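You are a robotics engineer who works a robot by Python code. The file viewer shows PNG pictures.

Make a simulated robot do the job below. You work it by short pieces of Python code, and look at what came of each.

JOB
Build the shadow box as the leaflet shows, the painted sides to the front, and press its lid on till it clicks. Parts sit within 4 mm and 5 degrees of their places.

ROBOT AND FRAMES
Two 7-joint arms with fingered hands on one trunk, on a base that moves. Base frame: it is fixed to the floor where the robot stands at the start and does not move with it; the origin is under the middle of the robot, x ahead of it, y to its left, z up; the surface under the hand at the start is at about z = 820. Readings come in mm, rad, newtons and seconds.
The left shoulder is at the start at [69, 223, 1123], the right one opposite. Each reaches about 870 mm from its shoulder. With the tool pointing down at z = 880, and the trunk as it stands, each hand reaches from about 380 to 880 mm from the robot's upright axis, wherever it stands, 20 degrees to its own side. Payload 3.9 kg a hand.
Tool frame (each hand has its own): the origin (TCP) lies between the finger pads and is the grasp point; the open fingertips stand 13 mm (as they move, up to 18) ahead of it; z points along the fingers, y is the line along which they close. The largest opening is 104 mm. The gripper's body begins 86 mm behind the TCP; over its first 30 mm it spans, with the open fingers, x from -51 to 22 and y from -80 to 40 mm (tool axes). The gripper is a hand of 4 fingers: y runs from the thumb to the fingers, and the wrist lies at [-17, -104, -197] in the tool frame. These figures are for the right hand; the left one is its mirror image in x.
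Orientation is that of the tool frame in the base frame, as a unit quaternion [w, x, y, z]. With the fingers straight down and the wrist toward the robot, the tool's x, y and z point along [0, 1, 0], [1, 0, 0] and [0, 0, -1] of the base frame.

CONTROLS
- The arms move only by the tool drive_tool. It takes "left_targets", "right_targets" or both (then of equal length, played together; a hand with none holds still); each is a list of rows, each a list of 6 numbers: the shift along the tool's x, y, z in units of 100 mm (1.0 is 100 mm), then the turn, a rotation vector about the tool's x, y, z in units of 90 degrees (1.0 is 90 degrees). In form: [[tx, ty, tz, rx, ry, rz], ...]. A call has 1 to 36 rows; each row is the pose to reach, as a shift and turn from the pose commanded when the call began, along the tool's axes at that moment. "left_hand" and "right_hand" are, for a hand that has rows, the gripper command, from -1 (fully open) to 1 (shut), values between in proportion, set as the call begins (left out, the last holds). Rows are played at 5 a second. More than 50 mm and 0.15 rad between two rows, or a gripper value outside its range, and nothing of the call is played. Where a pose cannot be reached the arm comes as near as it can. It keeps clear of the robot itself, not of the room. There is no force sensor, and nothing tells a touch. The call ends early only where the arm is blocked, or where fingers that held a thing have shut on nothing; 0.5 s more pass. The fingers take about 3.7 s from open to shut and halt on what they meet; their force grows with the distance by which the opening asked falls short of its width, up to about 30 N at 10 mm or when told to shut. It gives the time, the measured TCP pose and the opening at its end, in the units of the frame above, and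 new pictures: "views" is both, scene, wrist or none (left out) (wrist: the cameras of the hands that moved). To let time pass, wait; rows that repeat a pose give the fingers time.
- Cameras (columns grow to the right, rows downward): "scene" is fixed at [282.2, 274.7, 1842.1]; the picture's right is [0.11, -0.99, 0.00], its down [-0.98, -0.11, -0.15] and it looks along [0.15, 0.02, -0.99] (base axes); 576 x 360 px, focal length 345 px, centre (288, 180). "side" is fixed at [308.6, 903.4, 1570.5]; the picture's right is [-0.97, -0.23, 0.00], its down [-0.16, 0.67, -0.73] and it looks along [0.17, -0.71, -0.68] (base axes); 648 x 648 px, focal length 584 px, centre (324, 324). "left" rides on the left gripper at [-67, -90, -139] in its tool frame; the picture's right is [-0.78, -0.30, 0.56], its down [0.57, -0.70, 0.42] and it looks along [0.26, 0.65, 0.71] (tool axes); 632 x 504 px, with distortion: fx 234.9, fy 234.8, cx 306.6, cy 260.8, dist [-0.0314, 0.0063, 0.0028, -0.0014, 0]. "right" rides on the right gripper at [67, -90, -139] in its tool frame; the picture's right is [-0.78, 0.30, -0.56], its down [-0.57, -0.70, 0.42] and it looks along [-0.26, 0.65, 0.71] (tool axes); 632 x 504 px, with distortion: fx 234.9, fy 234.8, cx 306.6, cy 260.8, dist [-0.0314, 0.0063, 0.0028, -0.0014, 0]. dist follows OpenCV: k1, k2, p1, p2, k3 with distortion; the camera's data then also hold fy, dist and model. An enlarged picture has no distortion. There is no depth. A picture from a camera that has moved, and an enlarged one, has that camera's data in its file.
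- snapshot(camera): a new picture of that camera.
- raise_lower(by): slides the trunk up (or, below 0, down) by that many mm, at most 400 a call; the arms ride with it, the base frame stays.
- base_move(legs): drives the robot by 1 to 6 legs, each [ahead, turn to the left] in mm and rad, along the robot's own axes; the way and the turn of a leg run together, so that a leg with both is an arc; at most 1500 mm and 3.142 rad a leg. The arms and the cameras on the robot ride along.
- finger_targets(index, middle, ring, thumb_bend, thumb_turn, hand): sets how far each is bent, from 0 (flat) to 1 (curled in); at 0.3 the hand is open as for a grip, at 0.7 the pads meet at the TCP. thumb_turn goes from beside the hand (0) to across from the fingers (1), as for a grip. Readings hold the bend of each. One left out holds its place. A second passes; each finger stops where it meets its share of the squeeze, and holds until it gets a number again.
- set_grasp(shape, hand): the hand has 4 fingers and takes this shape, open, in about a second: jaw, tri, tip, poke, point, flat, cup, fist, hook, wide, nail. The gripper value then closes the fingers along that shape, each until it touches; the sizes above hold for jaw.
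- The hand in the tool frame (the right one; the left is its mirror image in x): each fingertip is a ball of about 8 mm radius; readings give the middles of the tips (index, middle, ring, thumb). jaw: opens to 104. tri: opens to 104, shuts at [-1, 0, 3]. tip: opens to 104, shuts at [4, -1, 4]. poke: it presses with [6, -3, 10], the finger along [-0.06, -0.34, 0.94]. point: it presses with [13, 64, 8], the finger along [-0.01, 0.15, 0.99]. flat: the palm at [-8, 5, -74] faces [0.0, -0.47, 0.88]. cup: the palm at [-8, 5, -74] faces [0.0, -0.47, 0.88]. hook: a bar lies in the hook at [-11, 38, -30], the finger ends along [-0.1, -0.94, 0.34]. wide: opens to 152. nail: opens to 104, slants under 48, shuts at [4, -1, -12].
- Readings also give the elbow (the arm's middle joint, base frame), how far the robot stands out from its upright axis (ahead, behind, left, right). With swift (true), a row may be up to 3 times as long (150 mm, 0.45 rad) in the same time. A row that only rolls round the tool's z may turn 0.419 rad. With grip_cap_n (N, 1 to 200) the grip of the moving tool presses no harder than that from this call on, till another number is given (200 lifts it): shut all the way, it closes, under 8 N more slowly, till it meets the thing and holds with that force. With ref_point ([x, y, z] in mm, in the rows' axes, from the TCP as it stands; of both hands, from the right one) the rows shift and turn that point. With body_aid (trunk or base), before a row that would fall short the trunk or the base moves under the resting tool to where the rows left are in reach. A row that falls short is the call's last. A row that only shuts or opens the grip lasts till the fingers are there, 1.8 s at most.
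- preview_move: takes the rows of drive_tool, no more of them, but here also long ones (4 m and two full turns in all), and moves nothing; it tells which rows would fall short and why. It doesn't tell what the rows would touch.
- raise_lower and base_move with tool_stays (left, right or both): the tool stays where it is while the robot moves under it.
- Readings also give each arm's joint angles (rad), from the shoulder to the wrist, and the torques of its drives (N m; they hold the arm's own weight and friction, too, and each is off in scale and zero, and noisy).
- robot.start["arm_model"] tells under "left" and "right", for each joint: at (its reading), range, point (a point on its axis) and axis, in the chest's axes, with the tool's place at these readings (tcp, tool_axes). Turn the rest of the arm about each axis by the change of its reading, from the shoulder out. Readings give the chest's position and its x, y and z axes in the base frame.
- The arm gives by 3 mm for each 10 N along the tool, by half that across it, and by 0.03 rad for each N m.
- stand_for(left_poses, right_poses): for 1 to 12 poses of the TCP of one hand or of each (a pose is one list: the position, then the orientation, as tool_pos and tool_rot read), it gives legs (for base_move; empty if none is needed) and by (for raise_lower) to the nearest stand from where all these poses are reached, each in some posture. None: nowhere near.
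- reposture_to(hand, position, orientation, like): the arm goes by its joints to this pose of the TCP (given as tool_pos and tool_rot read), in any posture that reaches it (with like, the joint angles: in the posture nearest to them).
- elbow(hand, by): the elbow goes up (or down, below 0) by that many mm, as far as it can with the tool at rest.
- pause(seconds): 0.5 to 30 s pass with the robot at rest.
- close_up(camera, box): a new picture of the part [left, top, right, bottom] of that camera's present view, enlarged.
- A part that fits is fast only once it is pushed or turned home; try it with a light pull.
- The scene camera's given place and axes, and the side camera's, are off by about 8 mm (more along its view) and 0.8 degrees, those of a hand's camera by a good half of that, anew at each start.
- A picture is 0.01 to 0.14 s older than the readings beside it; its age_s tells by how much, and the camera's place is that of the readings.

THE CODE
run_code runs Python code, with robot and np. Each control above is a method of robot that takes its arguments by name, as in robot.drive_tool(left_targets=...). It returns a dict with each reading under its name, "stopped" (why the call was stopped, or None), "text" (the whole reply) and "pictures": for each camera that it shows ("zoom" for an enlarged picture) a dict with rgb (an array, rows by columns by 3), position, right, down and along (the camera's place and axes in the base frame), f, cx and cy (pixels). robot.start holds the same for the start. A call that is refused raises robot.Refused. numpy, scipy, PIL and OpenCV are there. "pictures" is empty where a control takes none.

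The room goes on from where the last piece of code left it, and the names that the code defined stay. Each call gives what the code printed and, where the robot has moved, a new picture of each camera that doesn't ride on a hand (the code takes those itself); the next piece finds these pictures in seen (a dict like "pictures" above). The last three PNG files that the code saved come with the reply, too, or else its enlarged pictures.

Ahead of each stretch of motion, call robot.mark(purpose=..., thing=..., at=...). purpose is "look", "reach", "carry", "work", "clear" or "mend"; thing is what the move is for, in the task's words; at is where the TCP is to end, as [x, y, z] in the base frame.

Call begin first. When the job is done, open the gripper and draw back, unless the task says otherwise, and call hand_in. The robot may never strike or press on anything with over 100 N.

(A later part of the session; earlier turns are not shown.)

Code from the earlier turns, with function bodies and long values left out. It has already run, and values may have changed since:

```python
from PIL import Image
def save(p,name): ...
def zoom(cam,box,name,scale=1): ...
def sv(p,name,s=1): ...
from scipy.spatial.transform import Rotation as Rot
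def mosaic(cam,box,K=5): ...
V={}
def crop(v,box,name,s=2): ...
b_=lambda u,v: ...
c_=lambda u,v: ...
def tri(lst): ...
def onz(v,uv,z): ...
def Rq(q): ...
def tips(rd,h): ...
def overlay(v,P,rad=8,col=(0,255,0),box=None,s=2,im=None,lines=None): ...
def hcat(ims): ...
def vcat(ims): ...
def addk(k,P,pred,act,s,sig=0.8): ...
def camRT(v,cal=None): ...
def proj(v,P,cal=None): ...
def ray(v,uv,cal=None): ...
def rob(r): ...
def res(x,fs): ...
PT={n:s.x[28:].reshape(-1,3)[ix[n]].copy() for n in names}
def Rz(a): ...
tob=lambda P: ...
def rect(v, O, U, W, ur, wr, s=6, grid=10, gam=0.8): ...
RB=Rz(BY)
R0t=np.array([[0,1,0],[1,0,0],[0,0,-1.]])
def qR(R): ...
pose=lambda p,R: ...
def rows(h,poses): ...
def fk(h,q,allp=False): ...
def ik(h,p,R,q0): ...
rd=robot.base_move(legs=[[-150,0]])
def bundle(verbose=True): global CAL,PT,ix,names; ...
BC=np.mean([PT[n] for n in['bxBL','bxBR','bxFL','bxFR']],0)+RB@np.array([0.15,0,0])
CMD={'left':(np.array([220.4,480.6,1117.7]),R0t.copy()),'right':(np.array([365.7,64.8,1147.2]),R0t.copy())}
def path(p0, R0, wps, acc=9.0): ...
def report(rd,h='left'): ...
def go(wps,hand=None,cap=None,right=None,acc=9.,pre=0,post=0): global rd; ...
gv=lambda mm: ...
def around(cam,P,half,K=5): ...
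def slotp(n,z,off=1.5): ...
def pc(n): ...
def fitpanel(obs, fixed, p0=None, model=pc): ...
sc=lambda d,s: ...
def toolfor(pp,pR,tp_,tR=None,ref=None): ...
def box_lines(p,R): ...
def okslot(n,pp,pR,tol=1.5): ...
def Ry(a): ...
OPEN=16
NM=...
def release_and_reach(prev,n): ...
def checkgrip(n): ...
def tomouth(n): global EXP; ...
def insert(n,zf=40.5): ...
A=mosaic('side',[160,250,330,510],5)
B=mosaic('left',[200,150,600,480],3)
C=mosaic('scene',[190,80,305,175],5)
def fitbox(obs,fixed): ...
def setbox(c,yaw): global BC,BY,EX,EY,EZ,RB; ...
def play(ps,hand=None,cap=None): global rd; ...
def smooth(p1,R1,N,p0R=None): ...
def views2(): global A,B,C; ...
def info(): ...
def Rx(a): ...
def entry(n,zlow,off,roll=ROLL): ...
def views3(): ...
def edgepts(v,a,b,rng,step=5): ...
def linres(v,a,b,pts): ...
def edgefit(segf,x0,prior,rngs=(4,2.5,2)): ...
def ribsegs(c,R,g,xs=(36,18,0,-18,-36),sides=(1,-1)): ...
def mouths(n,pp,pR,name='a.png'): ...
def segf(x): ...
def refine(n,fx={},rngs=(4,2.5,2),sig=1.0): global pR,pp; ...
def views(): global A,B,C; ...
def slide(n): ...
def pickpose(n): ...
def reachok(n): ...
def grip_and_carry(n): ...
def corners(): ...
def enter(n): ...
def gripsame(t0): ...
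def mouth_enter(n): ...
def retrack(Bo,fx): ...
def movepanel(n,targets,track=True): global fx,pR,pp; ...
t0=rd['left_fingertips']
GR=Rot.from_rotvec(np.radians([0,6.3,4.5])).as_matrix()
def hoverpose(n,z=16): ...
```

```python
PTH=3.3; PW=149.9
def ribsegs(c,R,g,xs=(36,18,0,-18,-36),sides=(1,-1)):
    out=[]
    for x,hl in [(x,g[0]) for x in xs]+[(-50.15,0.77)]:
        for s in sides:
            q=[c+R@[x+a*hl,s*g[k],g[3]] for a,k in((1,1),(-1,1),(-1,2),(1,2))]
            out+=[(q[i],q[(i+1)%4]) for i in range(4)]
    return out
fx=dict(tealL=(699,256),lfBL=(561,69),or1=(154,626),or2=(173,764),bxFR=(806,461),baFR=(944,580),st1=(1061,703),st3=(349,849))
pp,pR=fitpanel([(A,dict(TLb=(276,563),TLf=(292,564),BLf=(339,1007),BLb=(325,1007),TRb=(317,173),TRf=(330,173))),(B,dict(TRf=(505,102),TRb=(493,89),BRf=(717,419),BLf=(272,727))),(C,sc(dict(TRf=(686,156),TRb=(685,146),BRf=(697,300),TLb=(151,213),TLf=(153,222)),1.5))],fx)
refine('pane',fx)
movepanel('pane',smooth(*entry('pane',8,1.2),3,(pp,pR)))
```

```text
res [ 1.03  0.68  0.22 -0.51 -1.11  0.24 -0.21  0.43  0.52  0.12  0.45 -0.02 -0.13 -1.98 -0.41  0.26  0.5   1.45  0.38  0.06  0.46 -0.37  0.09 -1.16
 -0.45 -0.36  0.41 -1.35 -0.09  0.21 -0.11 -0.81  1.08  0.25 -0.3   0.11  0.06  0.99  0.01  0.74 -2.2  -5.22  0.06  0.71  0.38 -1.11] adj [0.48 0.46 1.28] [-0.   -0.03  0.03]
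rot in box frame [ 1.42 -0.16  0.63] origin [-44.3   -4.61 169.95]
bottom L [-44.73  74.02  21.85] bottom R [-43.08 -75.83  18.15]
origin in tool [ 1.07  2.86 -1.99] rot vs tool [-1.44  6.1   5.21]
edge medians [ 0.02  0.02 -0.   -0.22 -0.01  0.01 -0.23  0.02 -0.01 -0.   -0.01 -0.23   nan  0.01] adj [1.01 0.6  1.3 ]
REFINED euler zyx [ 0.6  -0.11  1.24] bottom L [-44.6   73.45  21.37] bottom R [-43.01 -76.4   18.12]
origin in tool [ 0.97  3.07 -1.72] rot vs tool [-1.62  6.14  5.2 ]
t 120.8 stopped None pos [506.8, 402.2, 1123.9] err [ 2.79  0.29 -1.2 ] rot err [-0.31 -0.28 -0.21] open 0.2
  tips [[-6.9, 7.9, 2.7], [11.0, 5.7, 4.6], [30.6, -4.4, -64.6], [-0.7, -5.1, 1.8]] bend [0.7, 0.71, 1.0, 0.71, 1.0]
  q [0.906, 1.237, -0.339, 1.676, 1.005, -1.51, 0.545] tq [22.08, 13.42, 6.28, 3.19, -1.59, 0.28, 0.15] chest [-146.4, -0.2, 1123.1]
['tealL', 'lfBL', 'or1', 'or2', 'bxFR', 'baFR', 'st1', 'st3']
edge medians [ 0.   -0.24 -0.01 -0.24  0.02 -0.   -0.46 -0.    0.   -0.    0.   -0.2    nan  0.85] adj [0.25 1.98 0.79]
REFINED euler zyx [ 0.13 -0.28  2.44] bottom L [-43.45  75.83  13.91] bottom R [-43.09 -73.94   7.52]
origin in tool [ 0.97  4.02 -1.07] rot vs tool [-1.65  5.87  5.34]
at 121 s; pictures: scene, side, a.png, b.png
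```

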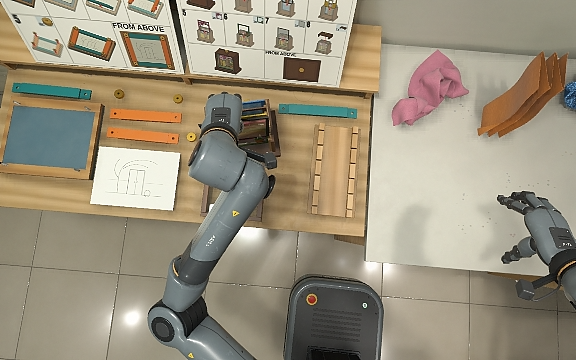

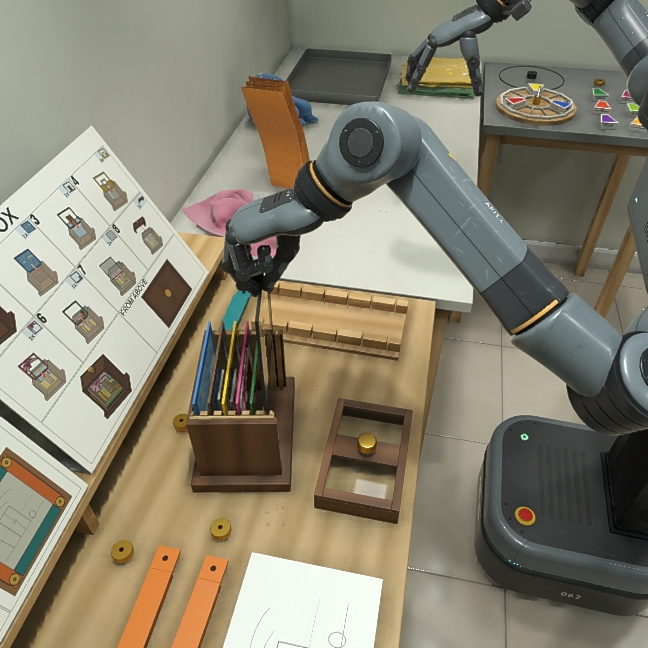

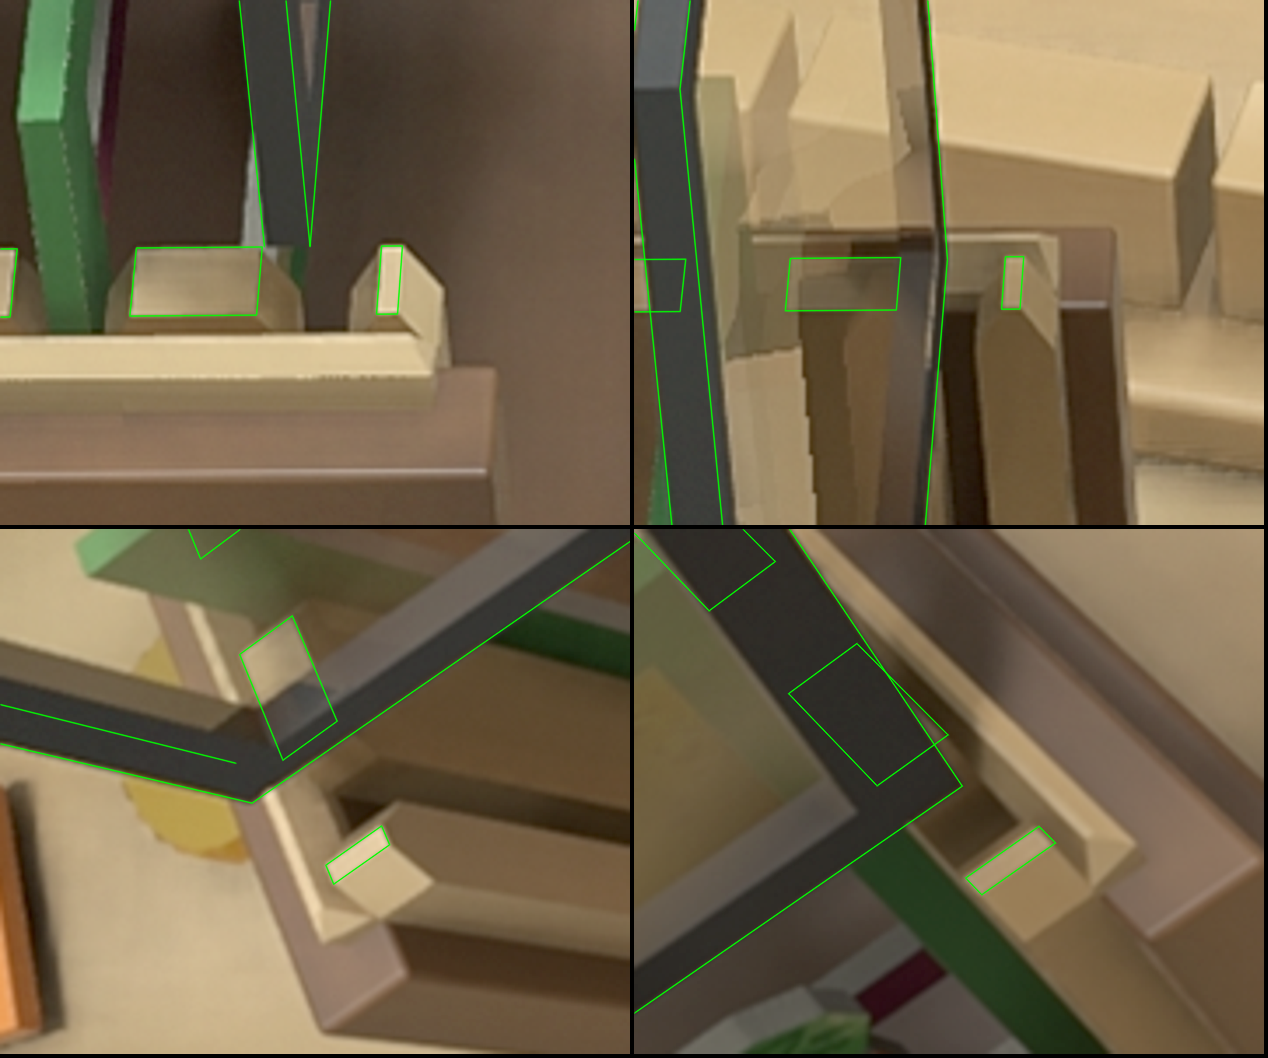

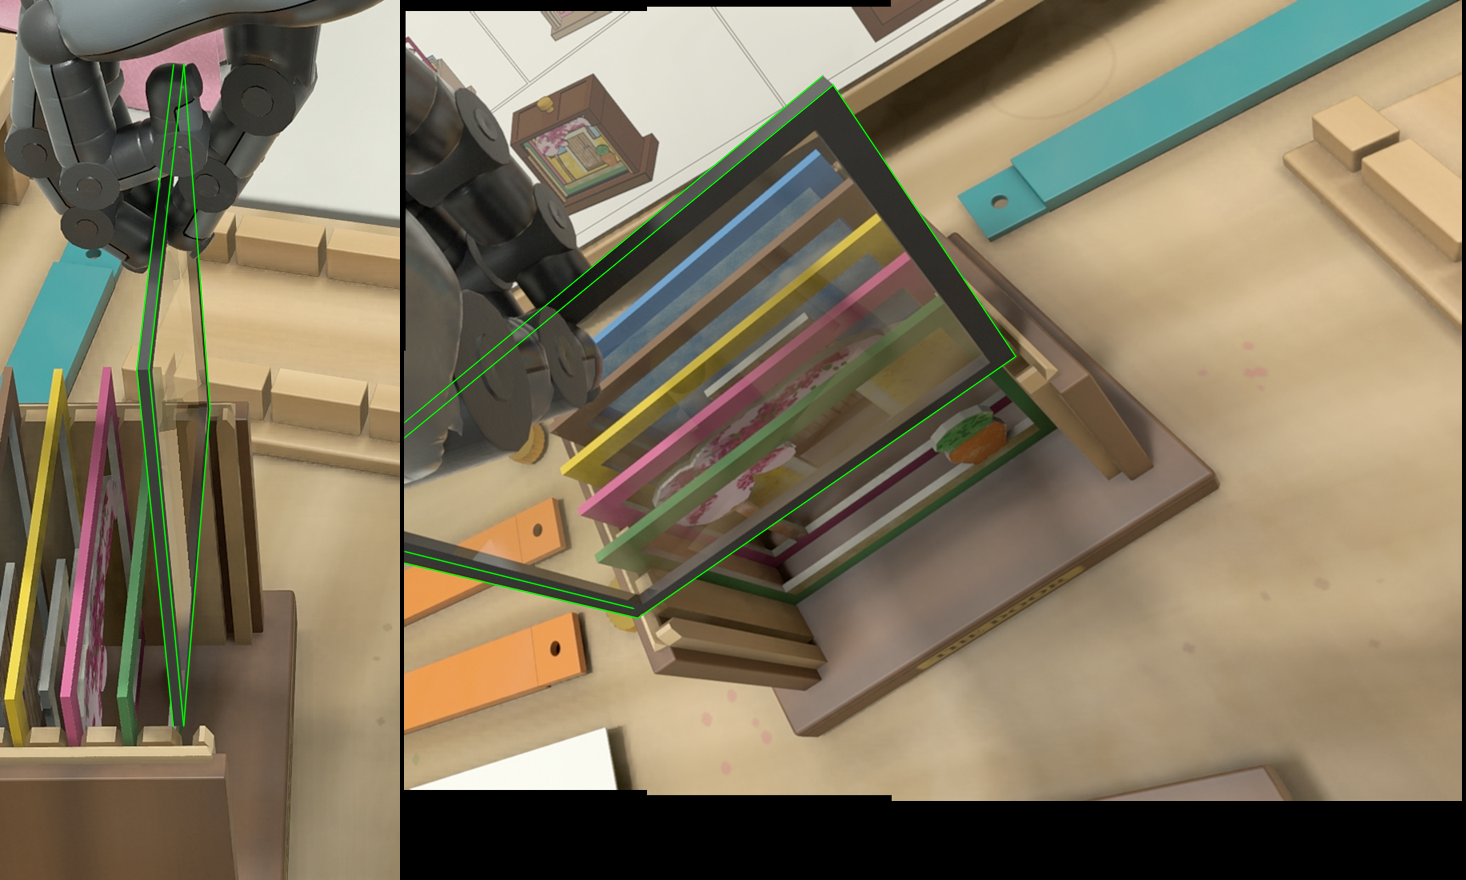

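```python
print(enter('pane'))
```

```text
t 122.0 stopped None pos [503.8, 399.9, 1115.0] err [ 0.56 -0.85 -1.17] rot err [-0.5  -0.09 -0.07] open 0.2
  tips [[-6.9, 7.9, 2.7], [11.0, 5.7, 4.6], [30.6, -4.4, -64.6], [-0.7, -5.1, 1.8]] bend [0.7, 0.71, 1.0, 0.71, 1.0]
  q [0.887, 1.237, -0.337, 1.689, 1.004, -1.506, 0.553] tq [21.21, 14.45, 6.84, 2.72, -1.49, 0.22, 0.18] chest [-146.4, -0.2, 1123.1]
['tealL', 'or1', 'or2', 'bxFR', 'baFR', 'st1', 'st3']
edge medians [ 0.02  0.06 -0.01 -0.28  0.02  0.01 -0.77 -0.01  0.    0.    0.04 -0.25   nan  0.01] adj [-0.05 -0.62  2.25]
REFINED euler zyx [0.16 0.05 2.49] bottom L [-45.79  74.52   5.93] bottom R [-45.37 -75.24  -0.58]
origin in tool [ 0.55  3.72 -2.05] rot vs tool [-1.66  5.93  5.5 ]
t 123.0 stopped None pos [505.1, 402.8, 1103.7] err [ 1.74  0.71 -0.46] rot err [-0.13  0.15  0.17] open 0.2
  tips [[-6.9, 7.9, 2.7], [11.0, 5.7, 4.6], [30.6, -4.4, -64.6], [-0.7, -5.1, 1.8]] bend [0.7, 0.71, 1.0, 0.71, 1.0]
  q [0.855, 1.236, -0.335, 1.698, 0.995, -1.485, 0.559] tq [21.22, 14.57, 6.91, 3.38, -1.52, 0.36, 0.08] chest [-146.4, -0.2, 1123.1]
['tealL', 'or1', 'or2', 'bxFR', 'baFR', 'st1', 'st3']
edge medians [ 0.    2.07 -0.23 -0.92  0.01  0.     nan  0.    0.01  0.    0.01 -0.25   nan  0.27] adj [-1.5   0.14  0.56]
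REFINED euler zyx [0.14 0.14 2.55] bottom L [-45.46  75.43  -5.67] bottom R [-45.1  -74.32 -12.34]
origin in tool [ 0.05  3.9  -2.38] rot vs tool [-1.11  6.1   5.61]
True
at 123 s; pictures: scene, side, a.png, b.png
```

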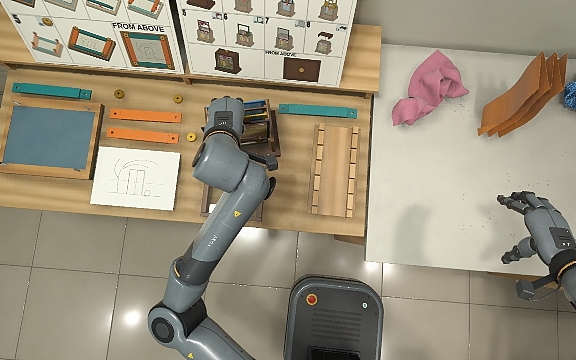

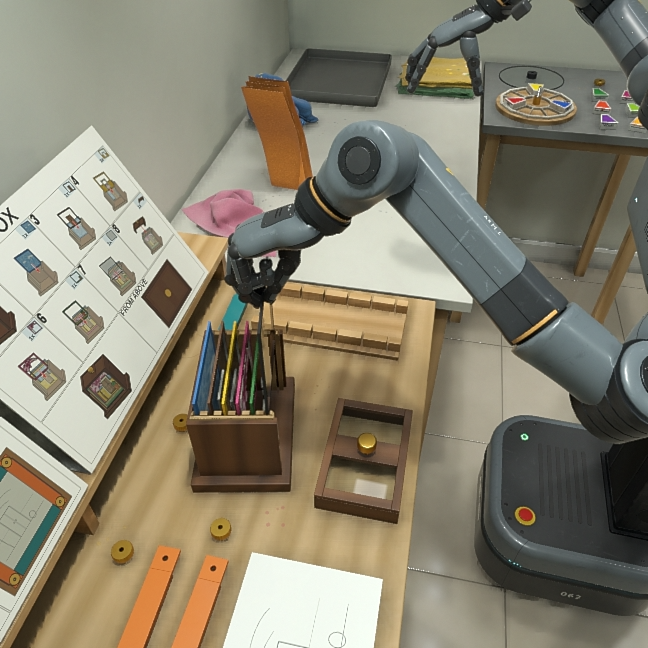

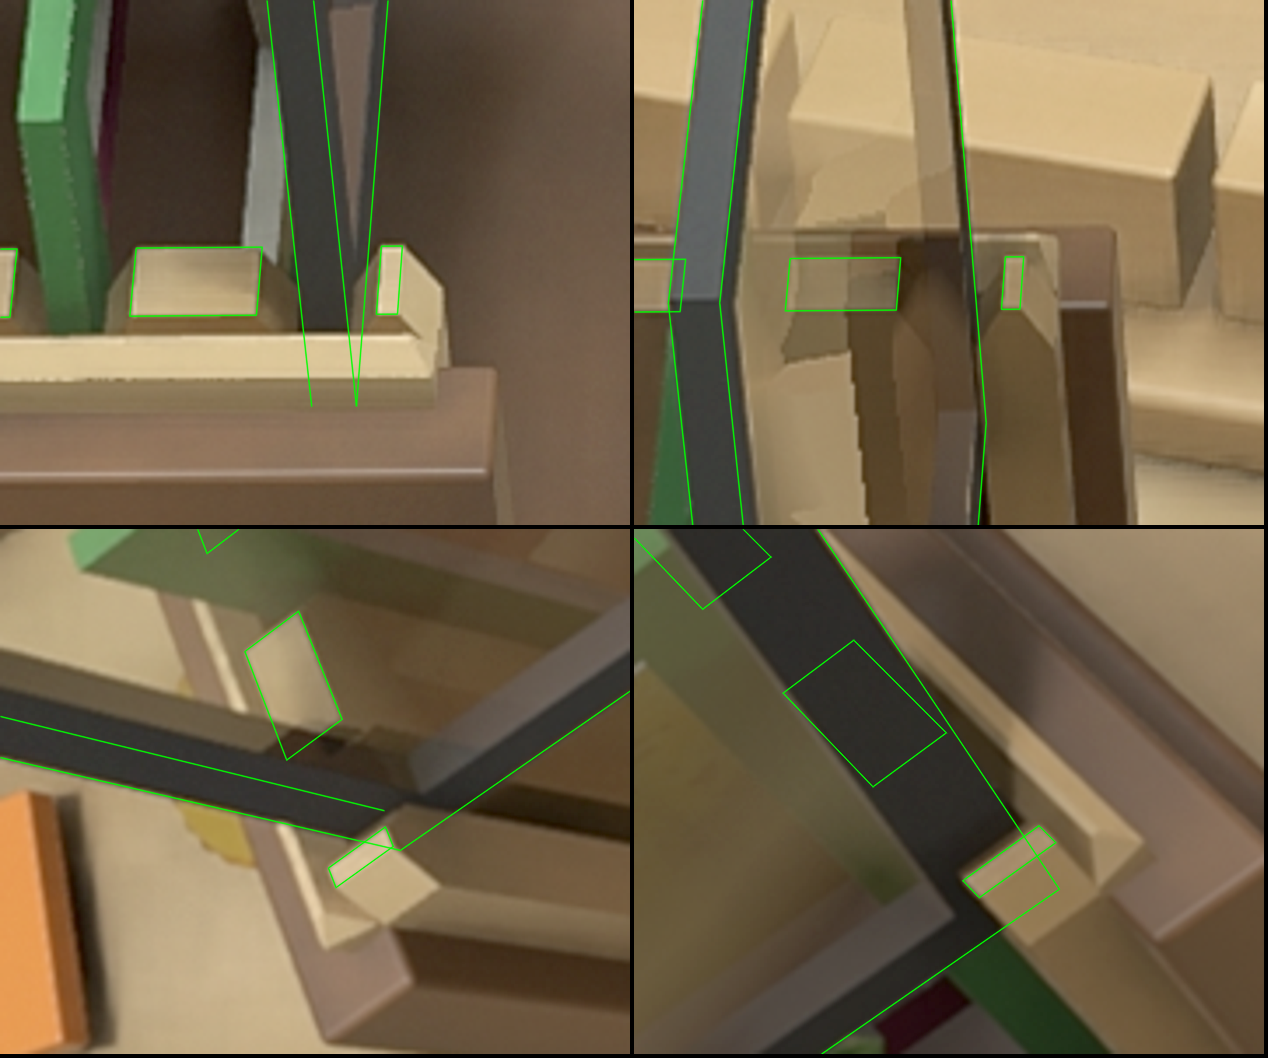

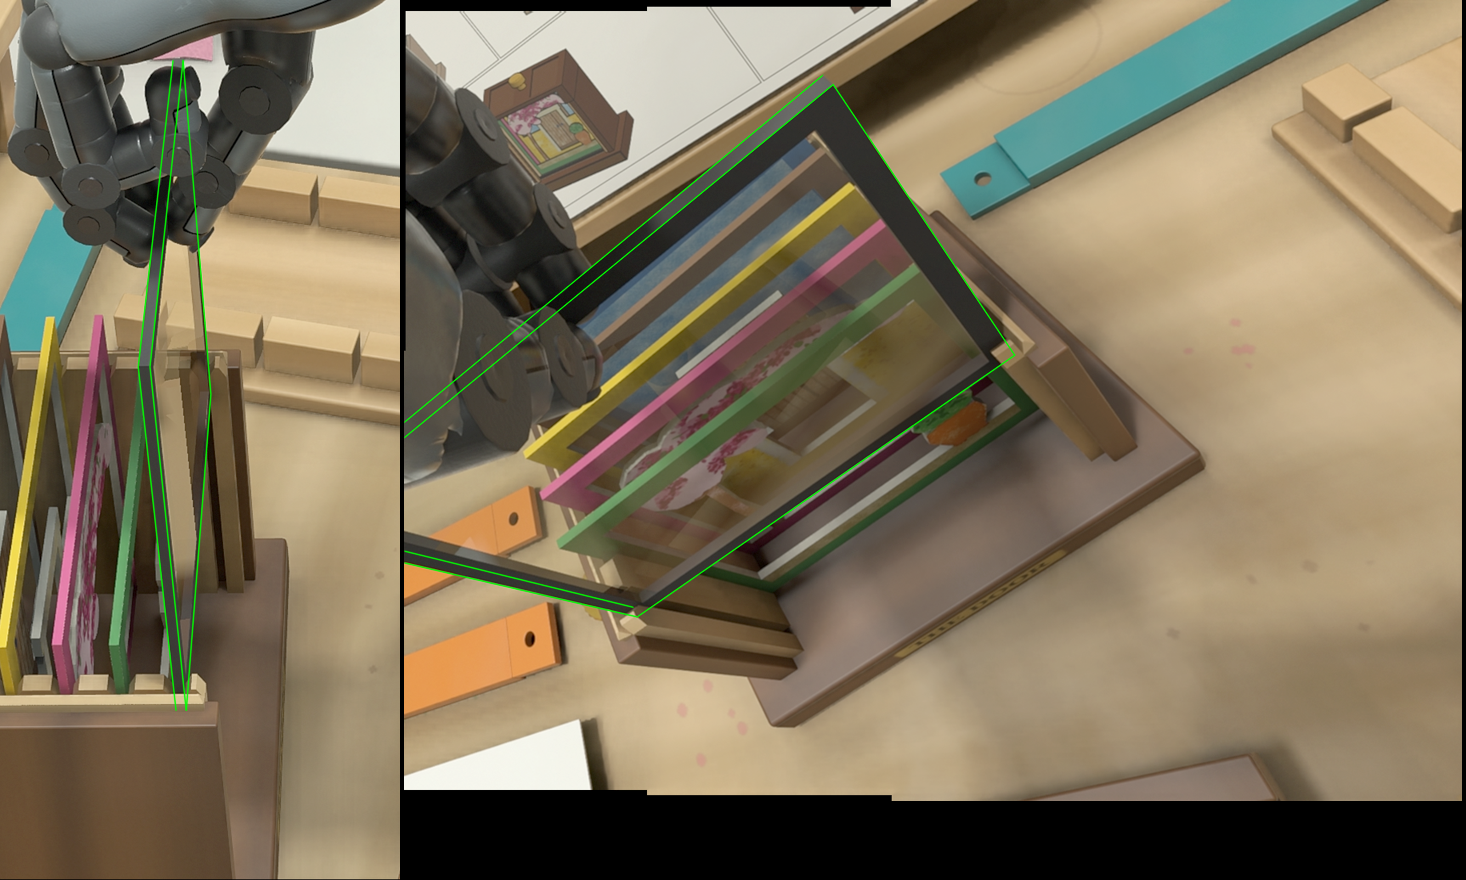

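```python
t0=rd['left_fingertips']
slide('pane'); gripsame(t0)
LC=np.mean([PT[k] for k in['liBL','liBR','liFL','liFR']],0)
d=PT['liBL']+PT['liFL']-PT['liBR']-PT['liFR']; LY=np.degrees(np.arctan2(-d[0],d[1])); RL=Rz(LY); print(LC,LY,[(PT[k]-LC)@RL for k in['liBL','liBR','liFL','liFR']])
def circ(c,r,n=36): 
    q=[c+r*np.array([np.cos(a),np.sin(a),0]) for a in np.linspace(0,2*np.pi,n+1)]; return list(zip(q[:-1],q[1:]))
kt=tri([(V['si0'],(1009,1148)),(V['l1'],(586,1183)),(V['l0'],(694,1344)),(V['sc0'],b_(516,1057))]); print('knob top',kt,(kt-LC)@RL)
ims=[]
for k in('si1','l1','l0'):
    u=proj(V[k],LC+[0,0,12]); ims.append(overlay(V[k],[],box=(int(u[0]-80),int(u[1]-80),int(u[0]+80),int(u[1]+80)),s=3,lines=circ(LC+[0,0,kt[2]-LC[2]-3],14)+circ(LC+[0,0,kt[2]-LC[2]-12],14)))
sv(hcat(ims),'a.png')
sv(vcat([rect(V['l1'],LC-RL[:,0]*58,-RL[:,1],np.array([0,0,1.]),(-95,95),(-45,10),s=7),rect(V['si1'],LC+RL[:,1]*85.6,-RL[:,0],np.array([0,0,1.]),(-70,70),(-45,10),s=7)]),'c.png')
```

```text
t 125.5 stopped None pos [504.9, 408.4, 1002.8] err [ 3.04  0.5  -2.77] rot err [-0.28 -0.02 -0.17] open 0.2
  tips [[-6.9, 7.9, 2.7], [11.0, 5.7, 4.6], [30.6, -4.4, -64.6], [-0.7, -5.1, 1.8]] bend [0.7, 0.71, 1.0, 0.71, 1.0]
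  q [0.579, 1.215, -0.286, 1.77, 0.922, -1.281, 0.606] tq [19.65, 15.51, 7.25, 3.37, -1.71, 0.39, 0.09] chest [-146.5, -0.2, 1123.1]
tip change 0.0
[362.68 427.38 855.8 ] 1.2629934636684752 [array([57.92, 85.72, -0.06]), array([ 57.95, -85.68,   0.02]), array([-57.92,  85.47,   0.01]), array([-57.95, -85.5 ,   0.02])]
knob top [362.56 427.25 879.81] [-0.13 -0.13 24.01]
at 126 s; pictures: scene, side, b.png, a.png, c.png
```

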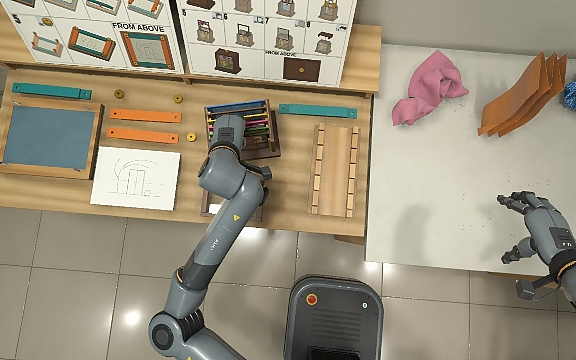

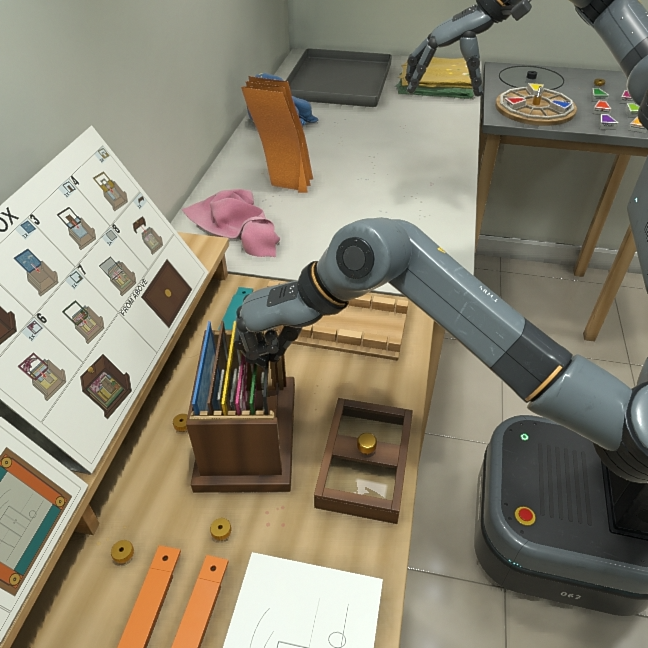

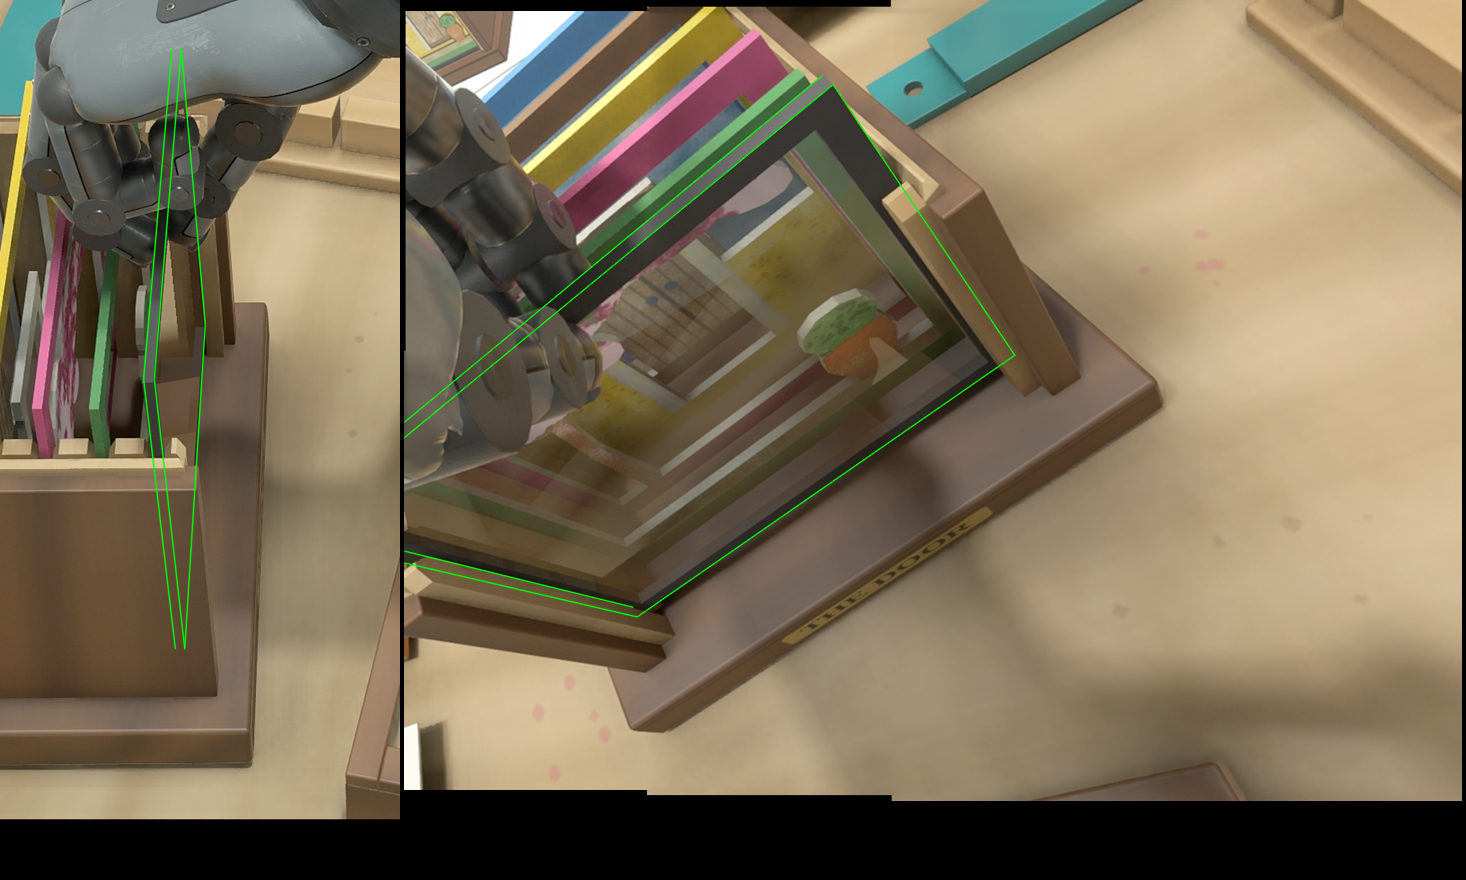

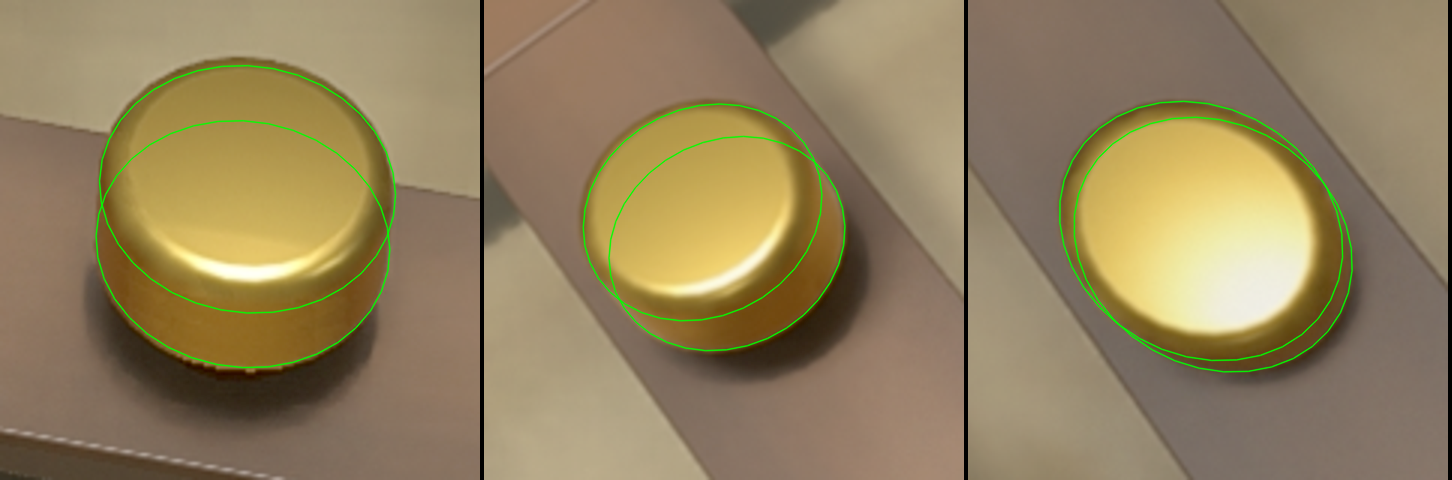

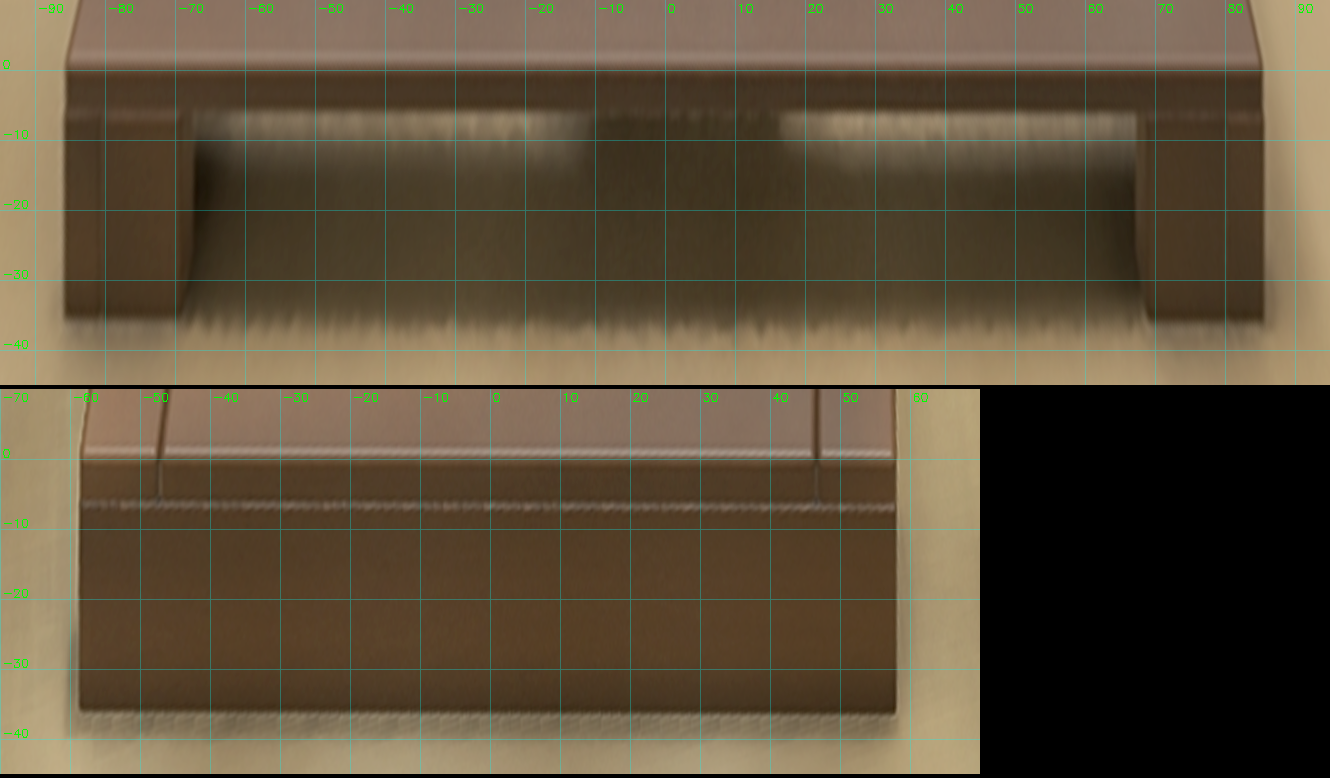

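```python
RK=Rz(0)@Ry(-2)@R0t
gk=np.array([362.6,427.3,876.8])+[-2.2,-1.2,0]
p,R=CMD['left']; a=p+[0,0,30]; b=gk.copy(); b[2]=1025
t=robot.preview_move(left_targets=rows('left',[(a,R),(b,RK),(gk,RK),(gk+[0,0,190],RK),(BC+[0,0,100],Rz(12.4)@RK),(BC+[0,0,40],Rz(12.4)@RK)]))['text']; print(t)
if t.startswith('every row'):
    robot.mark(purpose='clear',thing=NM['pane'],at=[float(x) for x in p])
    go([],hand=gv(OPEN),pre=1)
    robot.mark(purpose='reach',thing='lid knob',at=[float(x) for x in gk])
    go([(a,R,(20,40),25),(b,RK,(50,70),36),(gk,RK,0,22)],hand=gv(44),acc=8)
    tp=tips(rd,'left'); ln=circ(LC+[0,0,17],14)
    a_=around('side',tp,50,6); b_v=around('left',tp,70,3)
    sv(overlay(a_,tp,box=(0,0)+a_['rgb'].shape[1::-1],s=1.3,lines=ln),'a.png'); sv(overlay(b_v,tp,box=(0,0)+b_v['rgb'].shape[1::-1],s=1.3,lines=ln),'b.png')
    SB=mosaic('side',[180,310,310,440],5); sv(SB,'c.png',1.5); print(tp-(LC+[0,0,17]))
```

```text
every row is in reach
left fingertips at the last pose, as now bent (base frame): [[560.0, 414.0, 1002.0], [555.0, 431.0, 1001.0], [538.0, 447.0, 1070.0], [545.0, 418.0, 1003.0]]
rows 1
t 126.9 stopped None pos [504.2, 408.6, 1004.9] err [ 2.34  0.7  -0.67] rot err [-0.28 -0.02 -0.17] open 15.9
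  tips [[-8.5, 16.4, 3.6], [10.8, 15.7, 4.4], [30.2, -6.2, -55.0], [-0.1, -16.4, 3.8]] bend [0.64, 0.64, 0.96, 0.64, 1.0]
  q [0.579, 1.215, -0.286, 1.77, 0.922, -1.283, 0.606] tq [18.66, 15.82, 6.46, 3.47, -1.33, 0.19, 0.13] chest [-146.8, -0.5, 1123.1]
rows 15
t 130.1 stopped None pos [362.6, 426.0, 874.7] err [ 2.2 -0.1 -2.1] rot err [-0.24 -0.03 -0.  ] open 44.2
  tips [[-8.7, 30.0, 3.6], [11.0, 29.8, 4.5], [30.4, -7.1, -53.8], [-0.9, -31.5, 2.1]] bend [0.53, 0.53, 0.95, 0.52, 1.0]
  q [-0.213, 1.138, 0.169, 2.129, 0.923, -1.114, 0.422] tq [9.86, 14.31, 6.24, 4.82, -1.43, 0.33, 0.09] chest [-148.0, -0.1, 1122.8]
[[ 30.03 -10.1   -0.6 ]
 [ 29.86   9.6   -1.59]
 [ -9.08  29.24  55.29]
 [-31.49  -2.3   -1.31]]
at 130 s; pictures: scene, side, a.png, b.png, c.png
```

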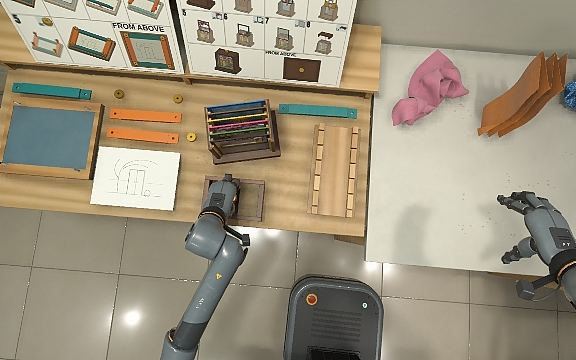

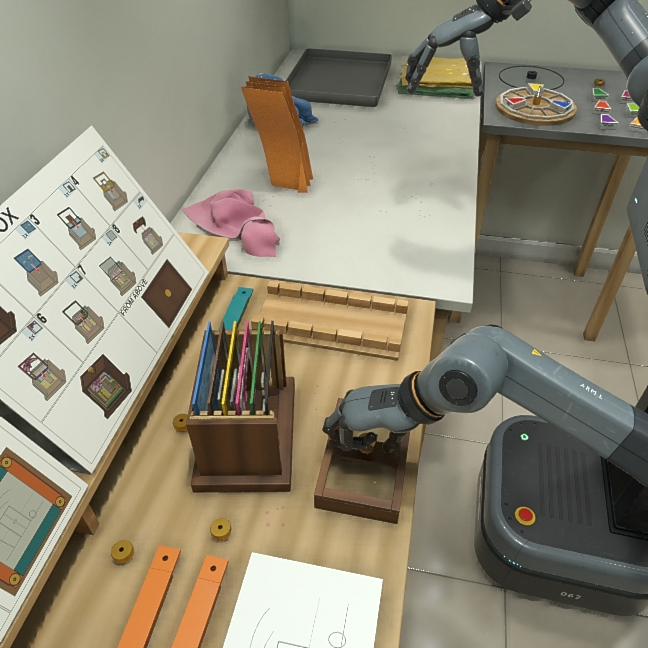

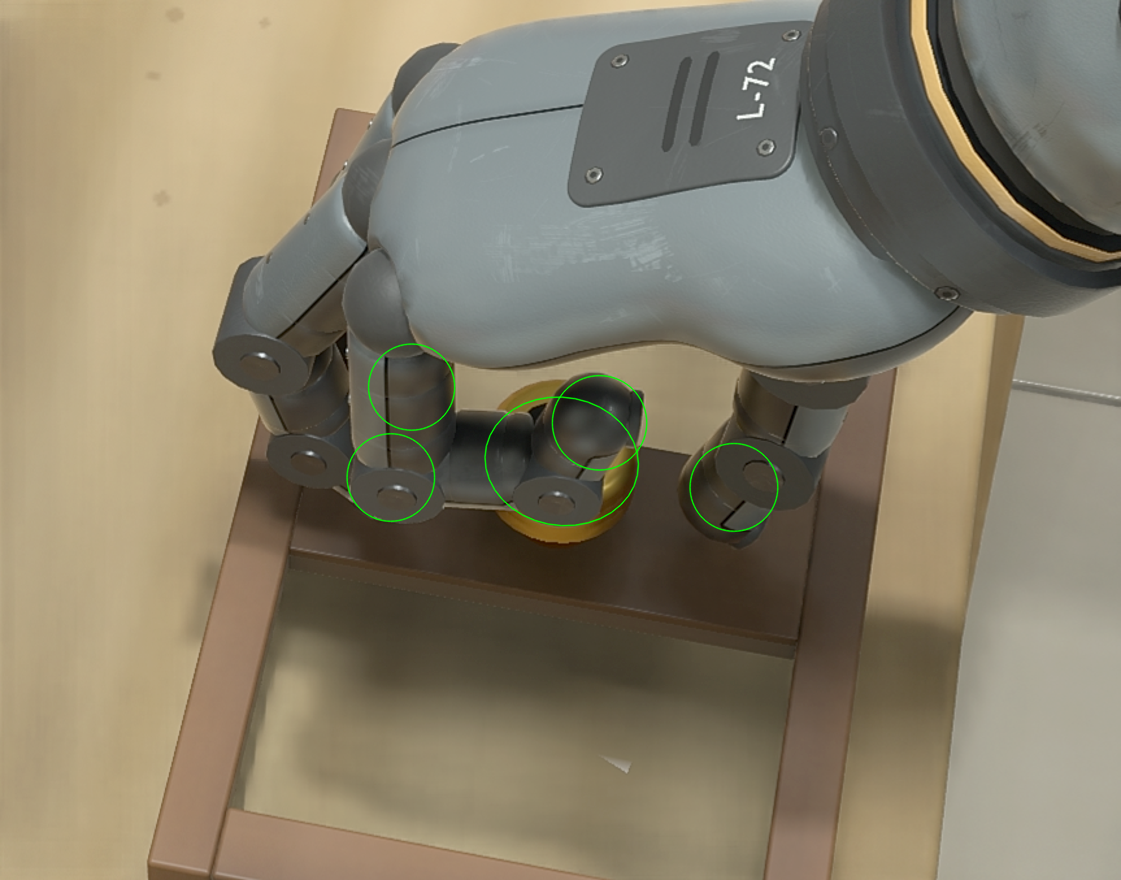

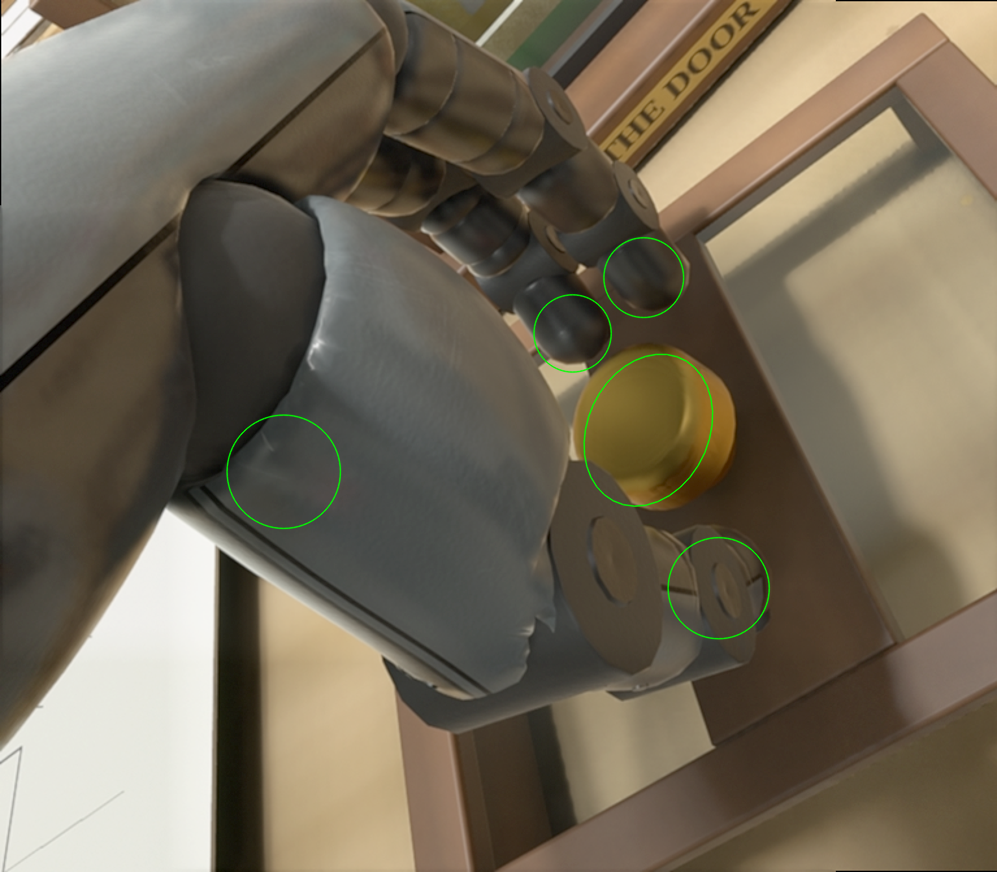

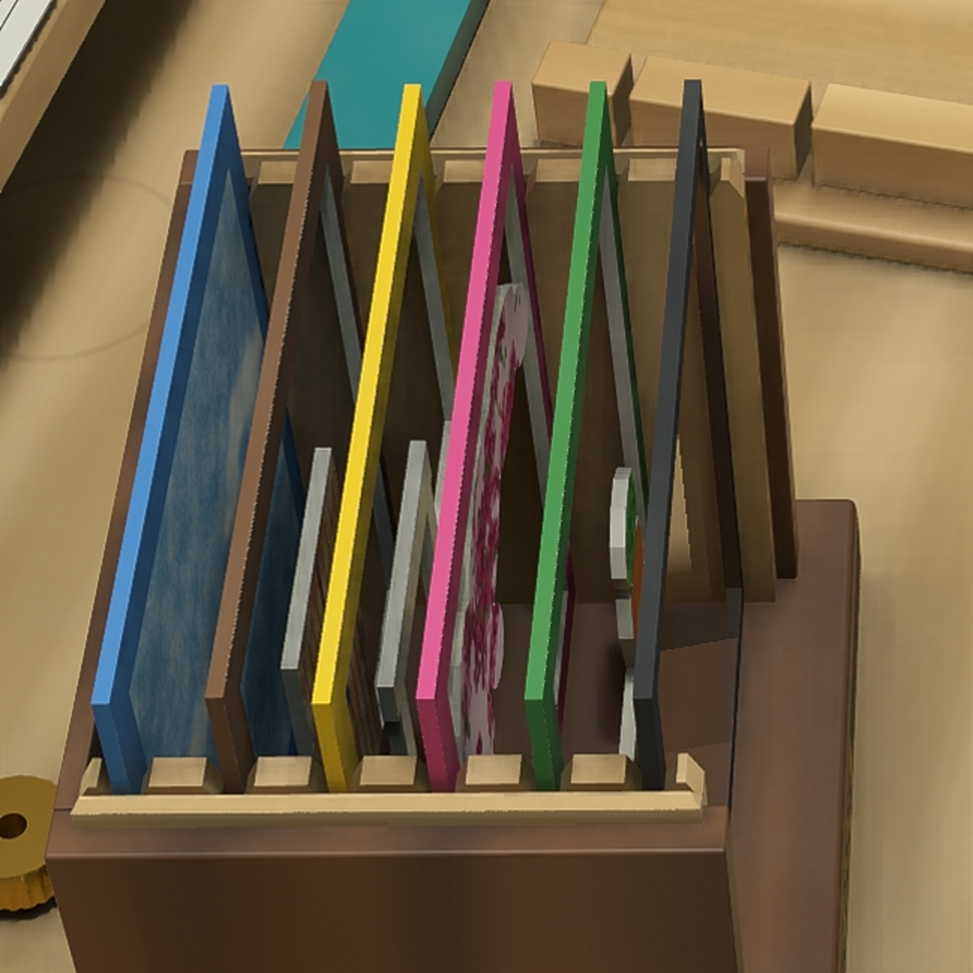

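```python
go([],hand=1,cap=30,pre=1)
if rd['left_opening']>15:
    LO=LC.copy(); LO[2]=856.2
    h,Rh=toolfor(LO,RL,BC+[0,0,36+28+8.],RB)
    robot.mark(purpose='carry',thing='lid',at=[float(x) for x in h-[0,0,36]])
    up=gk.copy(); up[2]=h[2]+10
    go([(up,RK,(70,45),32),(h,Rh,0,28)],acc=6)
    def viewsL():
        global A,B,C
        A=mosaic('side',[165,260,310,450],5); B=mosaic('left',[240,190,600,500],3); C=mosaic('scene',[190,80,305,170],5)
        sv(A,'a.png',1.5); sv(B,'b.png'); sv(C,'c.png',2)
    viewsL()
```

```text
rows 1
t 132.0 stopped None pos [363.1, 426.3, 876.2] err [ 2.7  0.2 -0.6] rot err [-0.08 -0.19 -0.  ] open 15.2
  tips [[-8.2, 14.5, 4.2], [11.8, 14.7, 4.0], [29.6, -6.7, -58.8], [0.1, -18.8, 3.5]] bend [0.65, 0.65, 0.99, 0.61, 1.0]
  q [-0.215, 1.136, 0.171, 2.131, 0.922, -1.114, 0.424] tq [10.1, 15.6, 6.73, 4.34, -1.27, 0.32, 0.1] chest [-148.2, -0.1, 1122.8]
rows 17
t 135.8 stopped None pos [549.1, 419.0, 1058.2] err [ 1.86  1.73 -0.47] rot err [-0.05  0.04 -0.21] open 14.9
  tips [[-8.2, 14.5, 4.2], [11.8, 14.7, 4.0], [29.7, -5.3, -64.2], [0.1, -18.8, 3.5]] bend [0.65, 0.65, 1.0, 0.61, 1.0]
  q [0.956, 1.159, -0.489, 1.457, 1.004, -1.391, 0.562] tq [24.11, 14.37, 6.75, 4.41, -1.62, 0.37, 0.15] chest [-147.9, 0.0, 1122.9]
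at 136 s; pictures: scene, side, a.png, b.png, c.png
```

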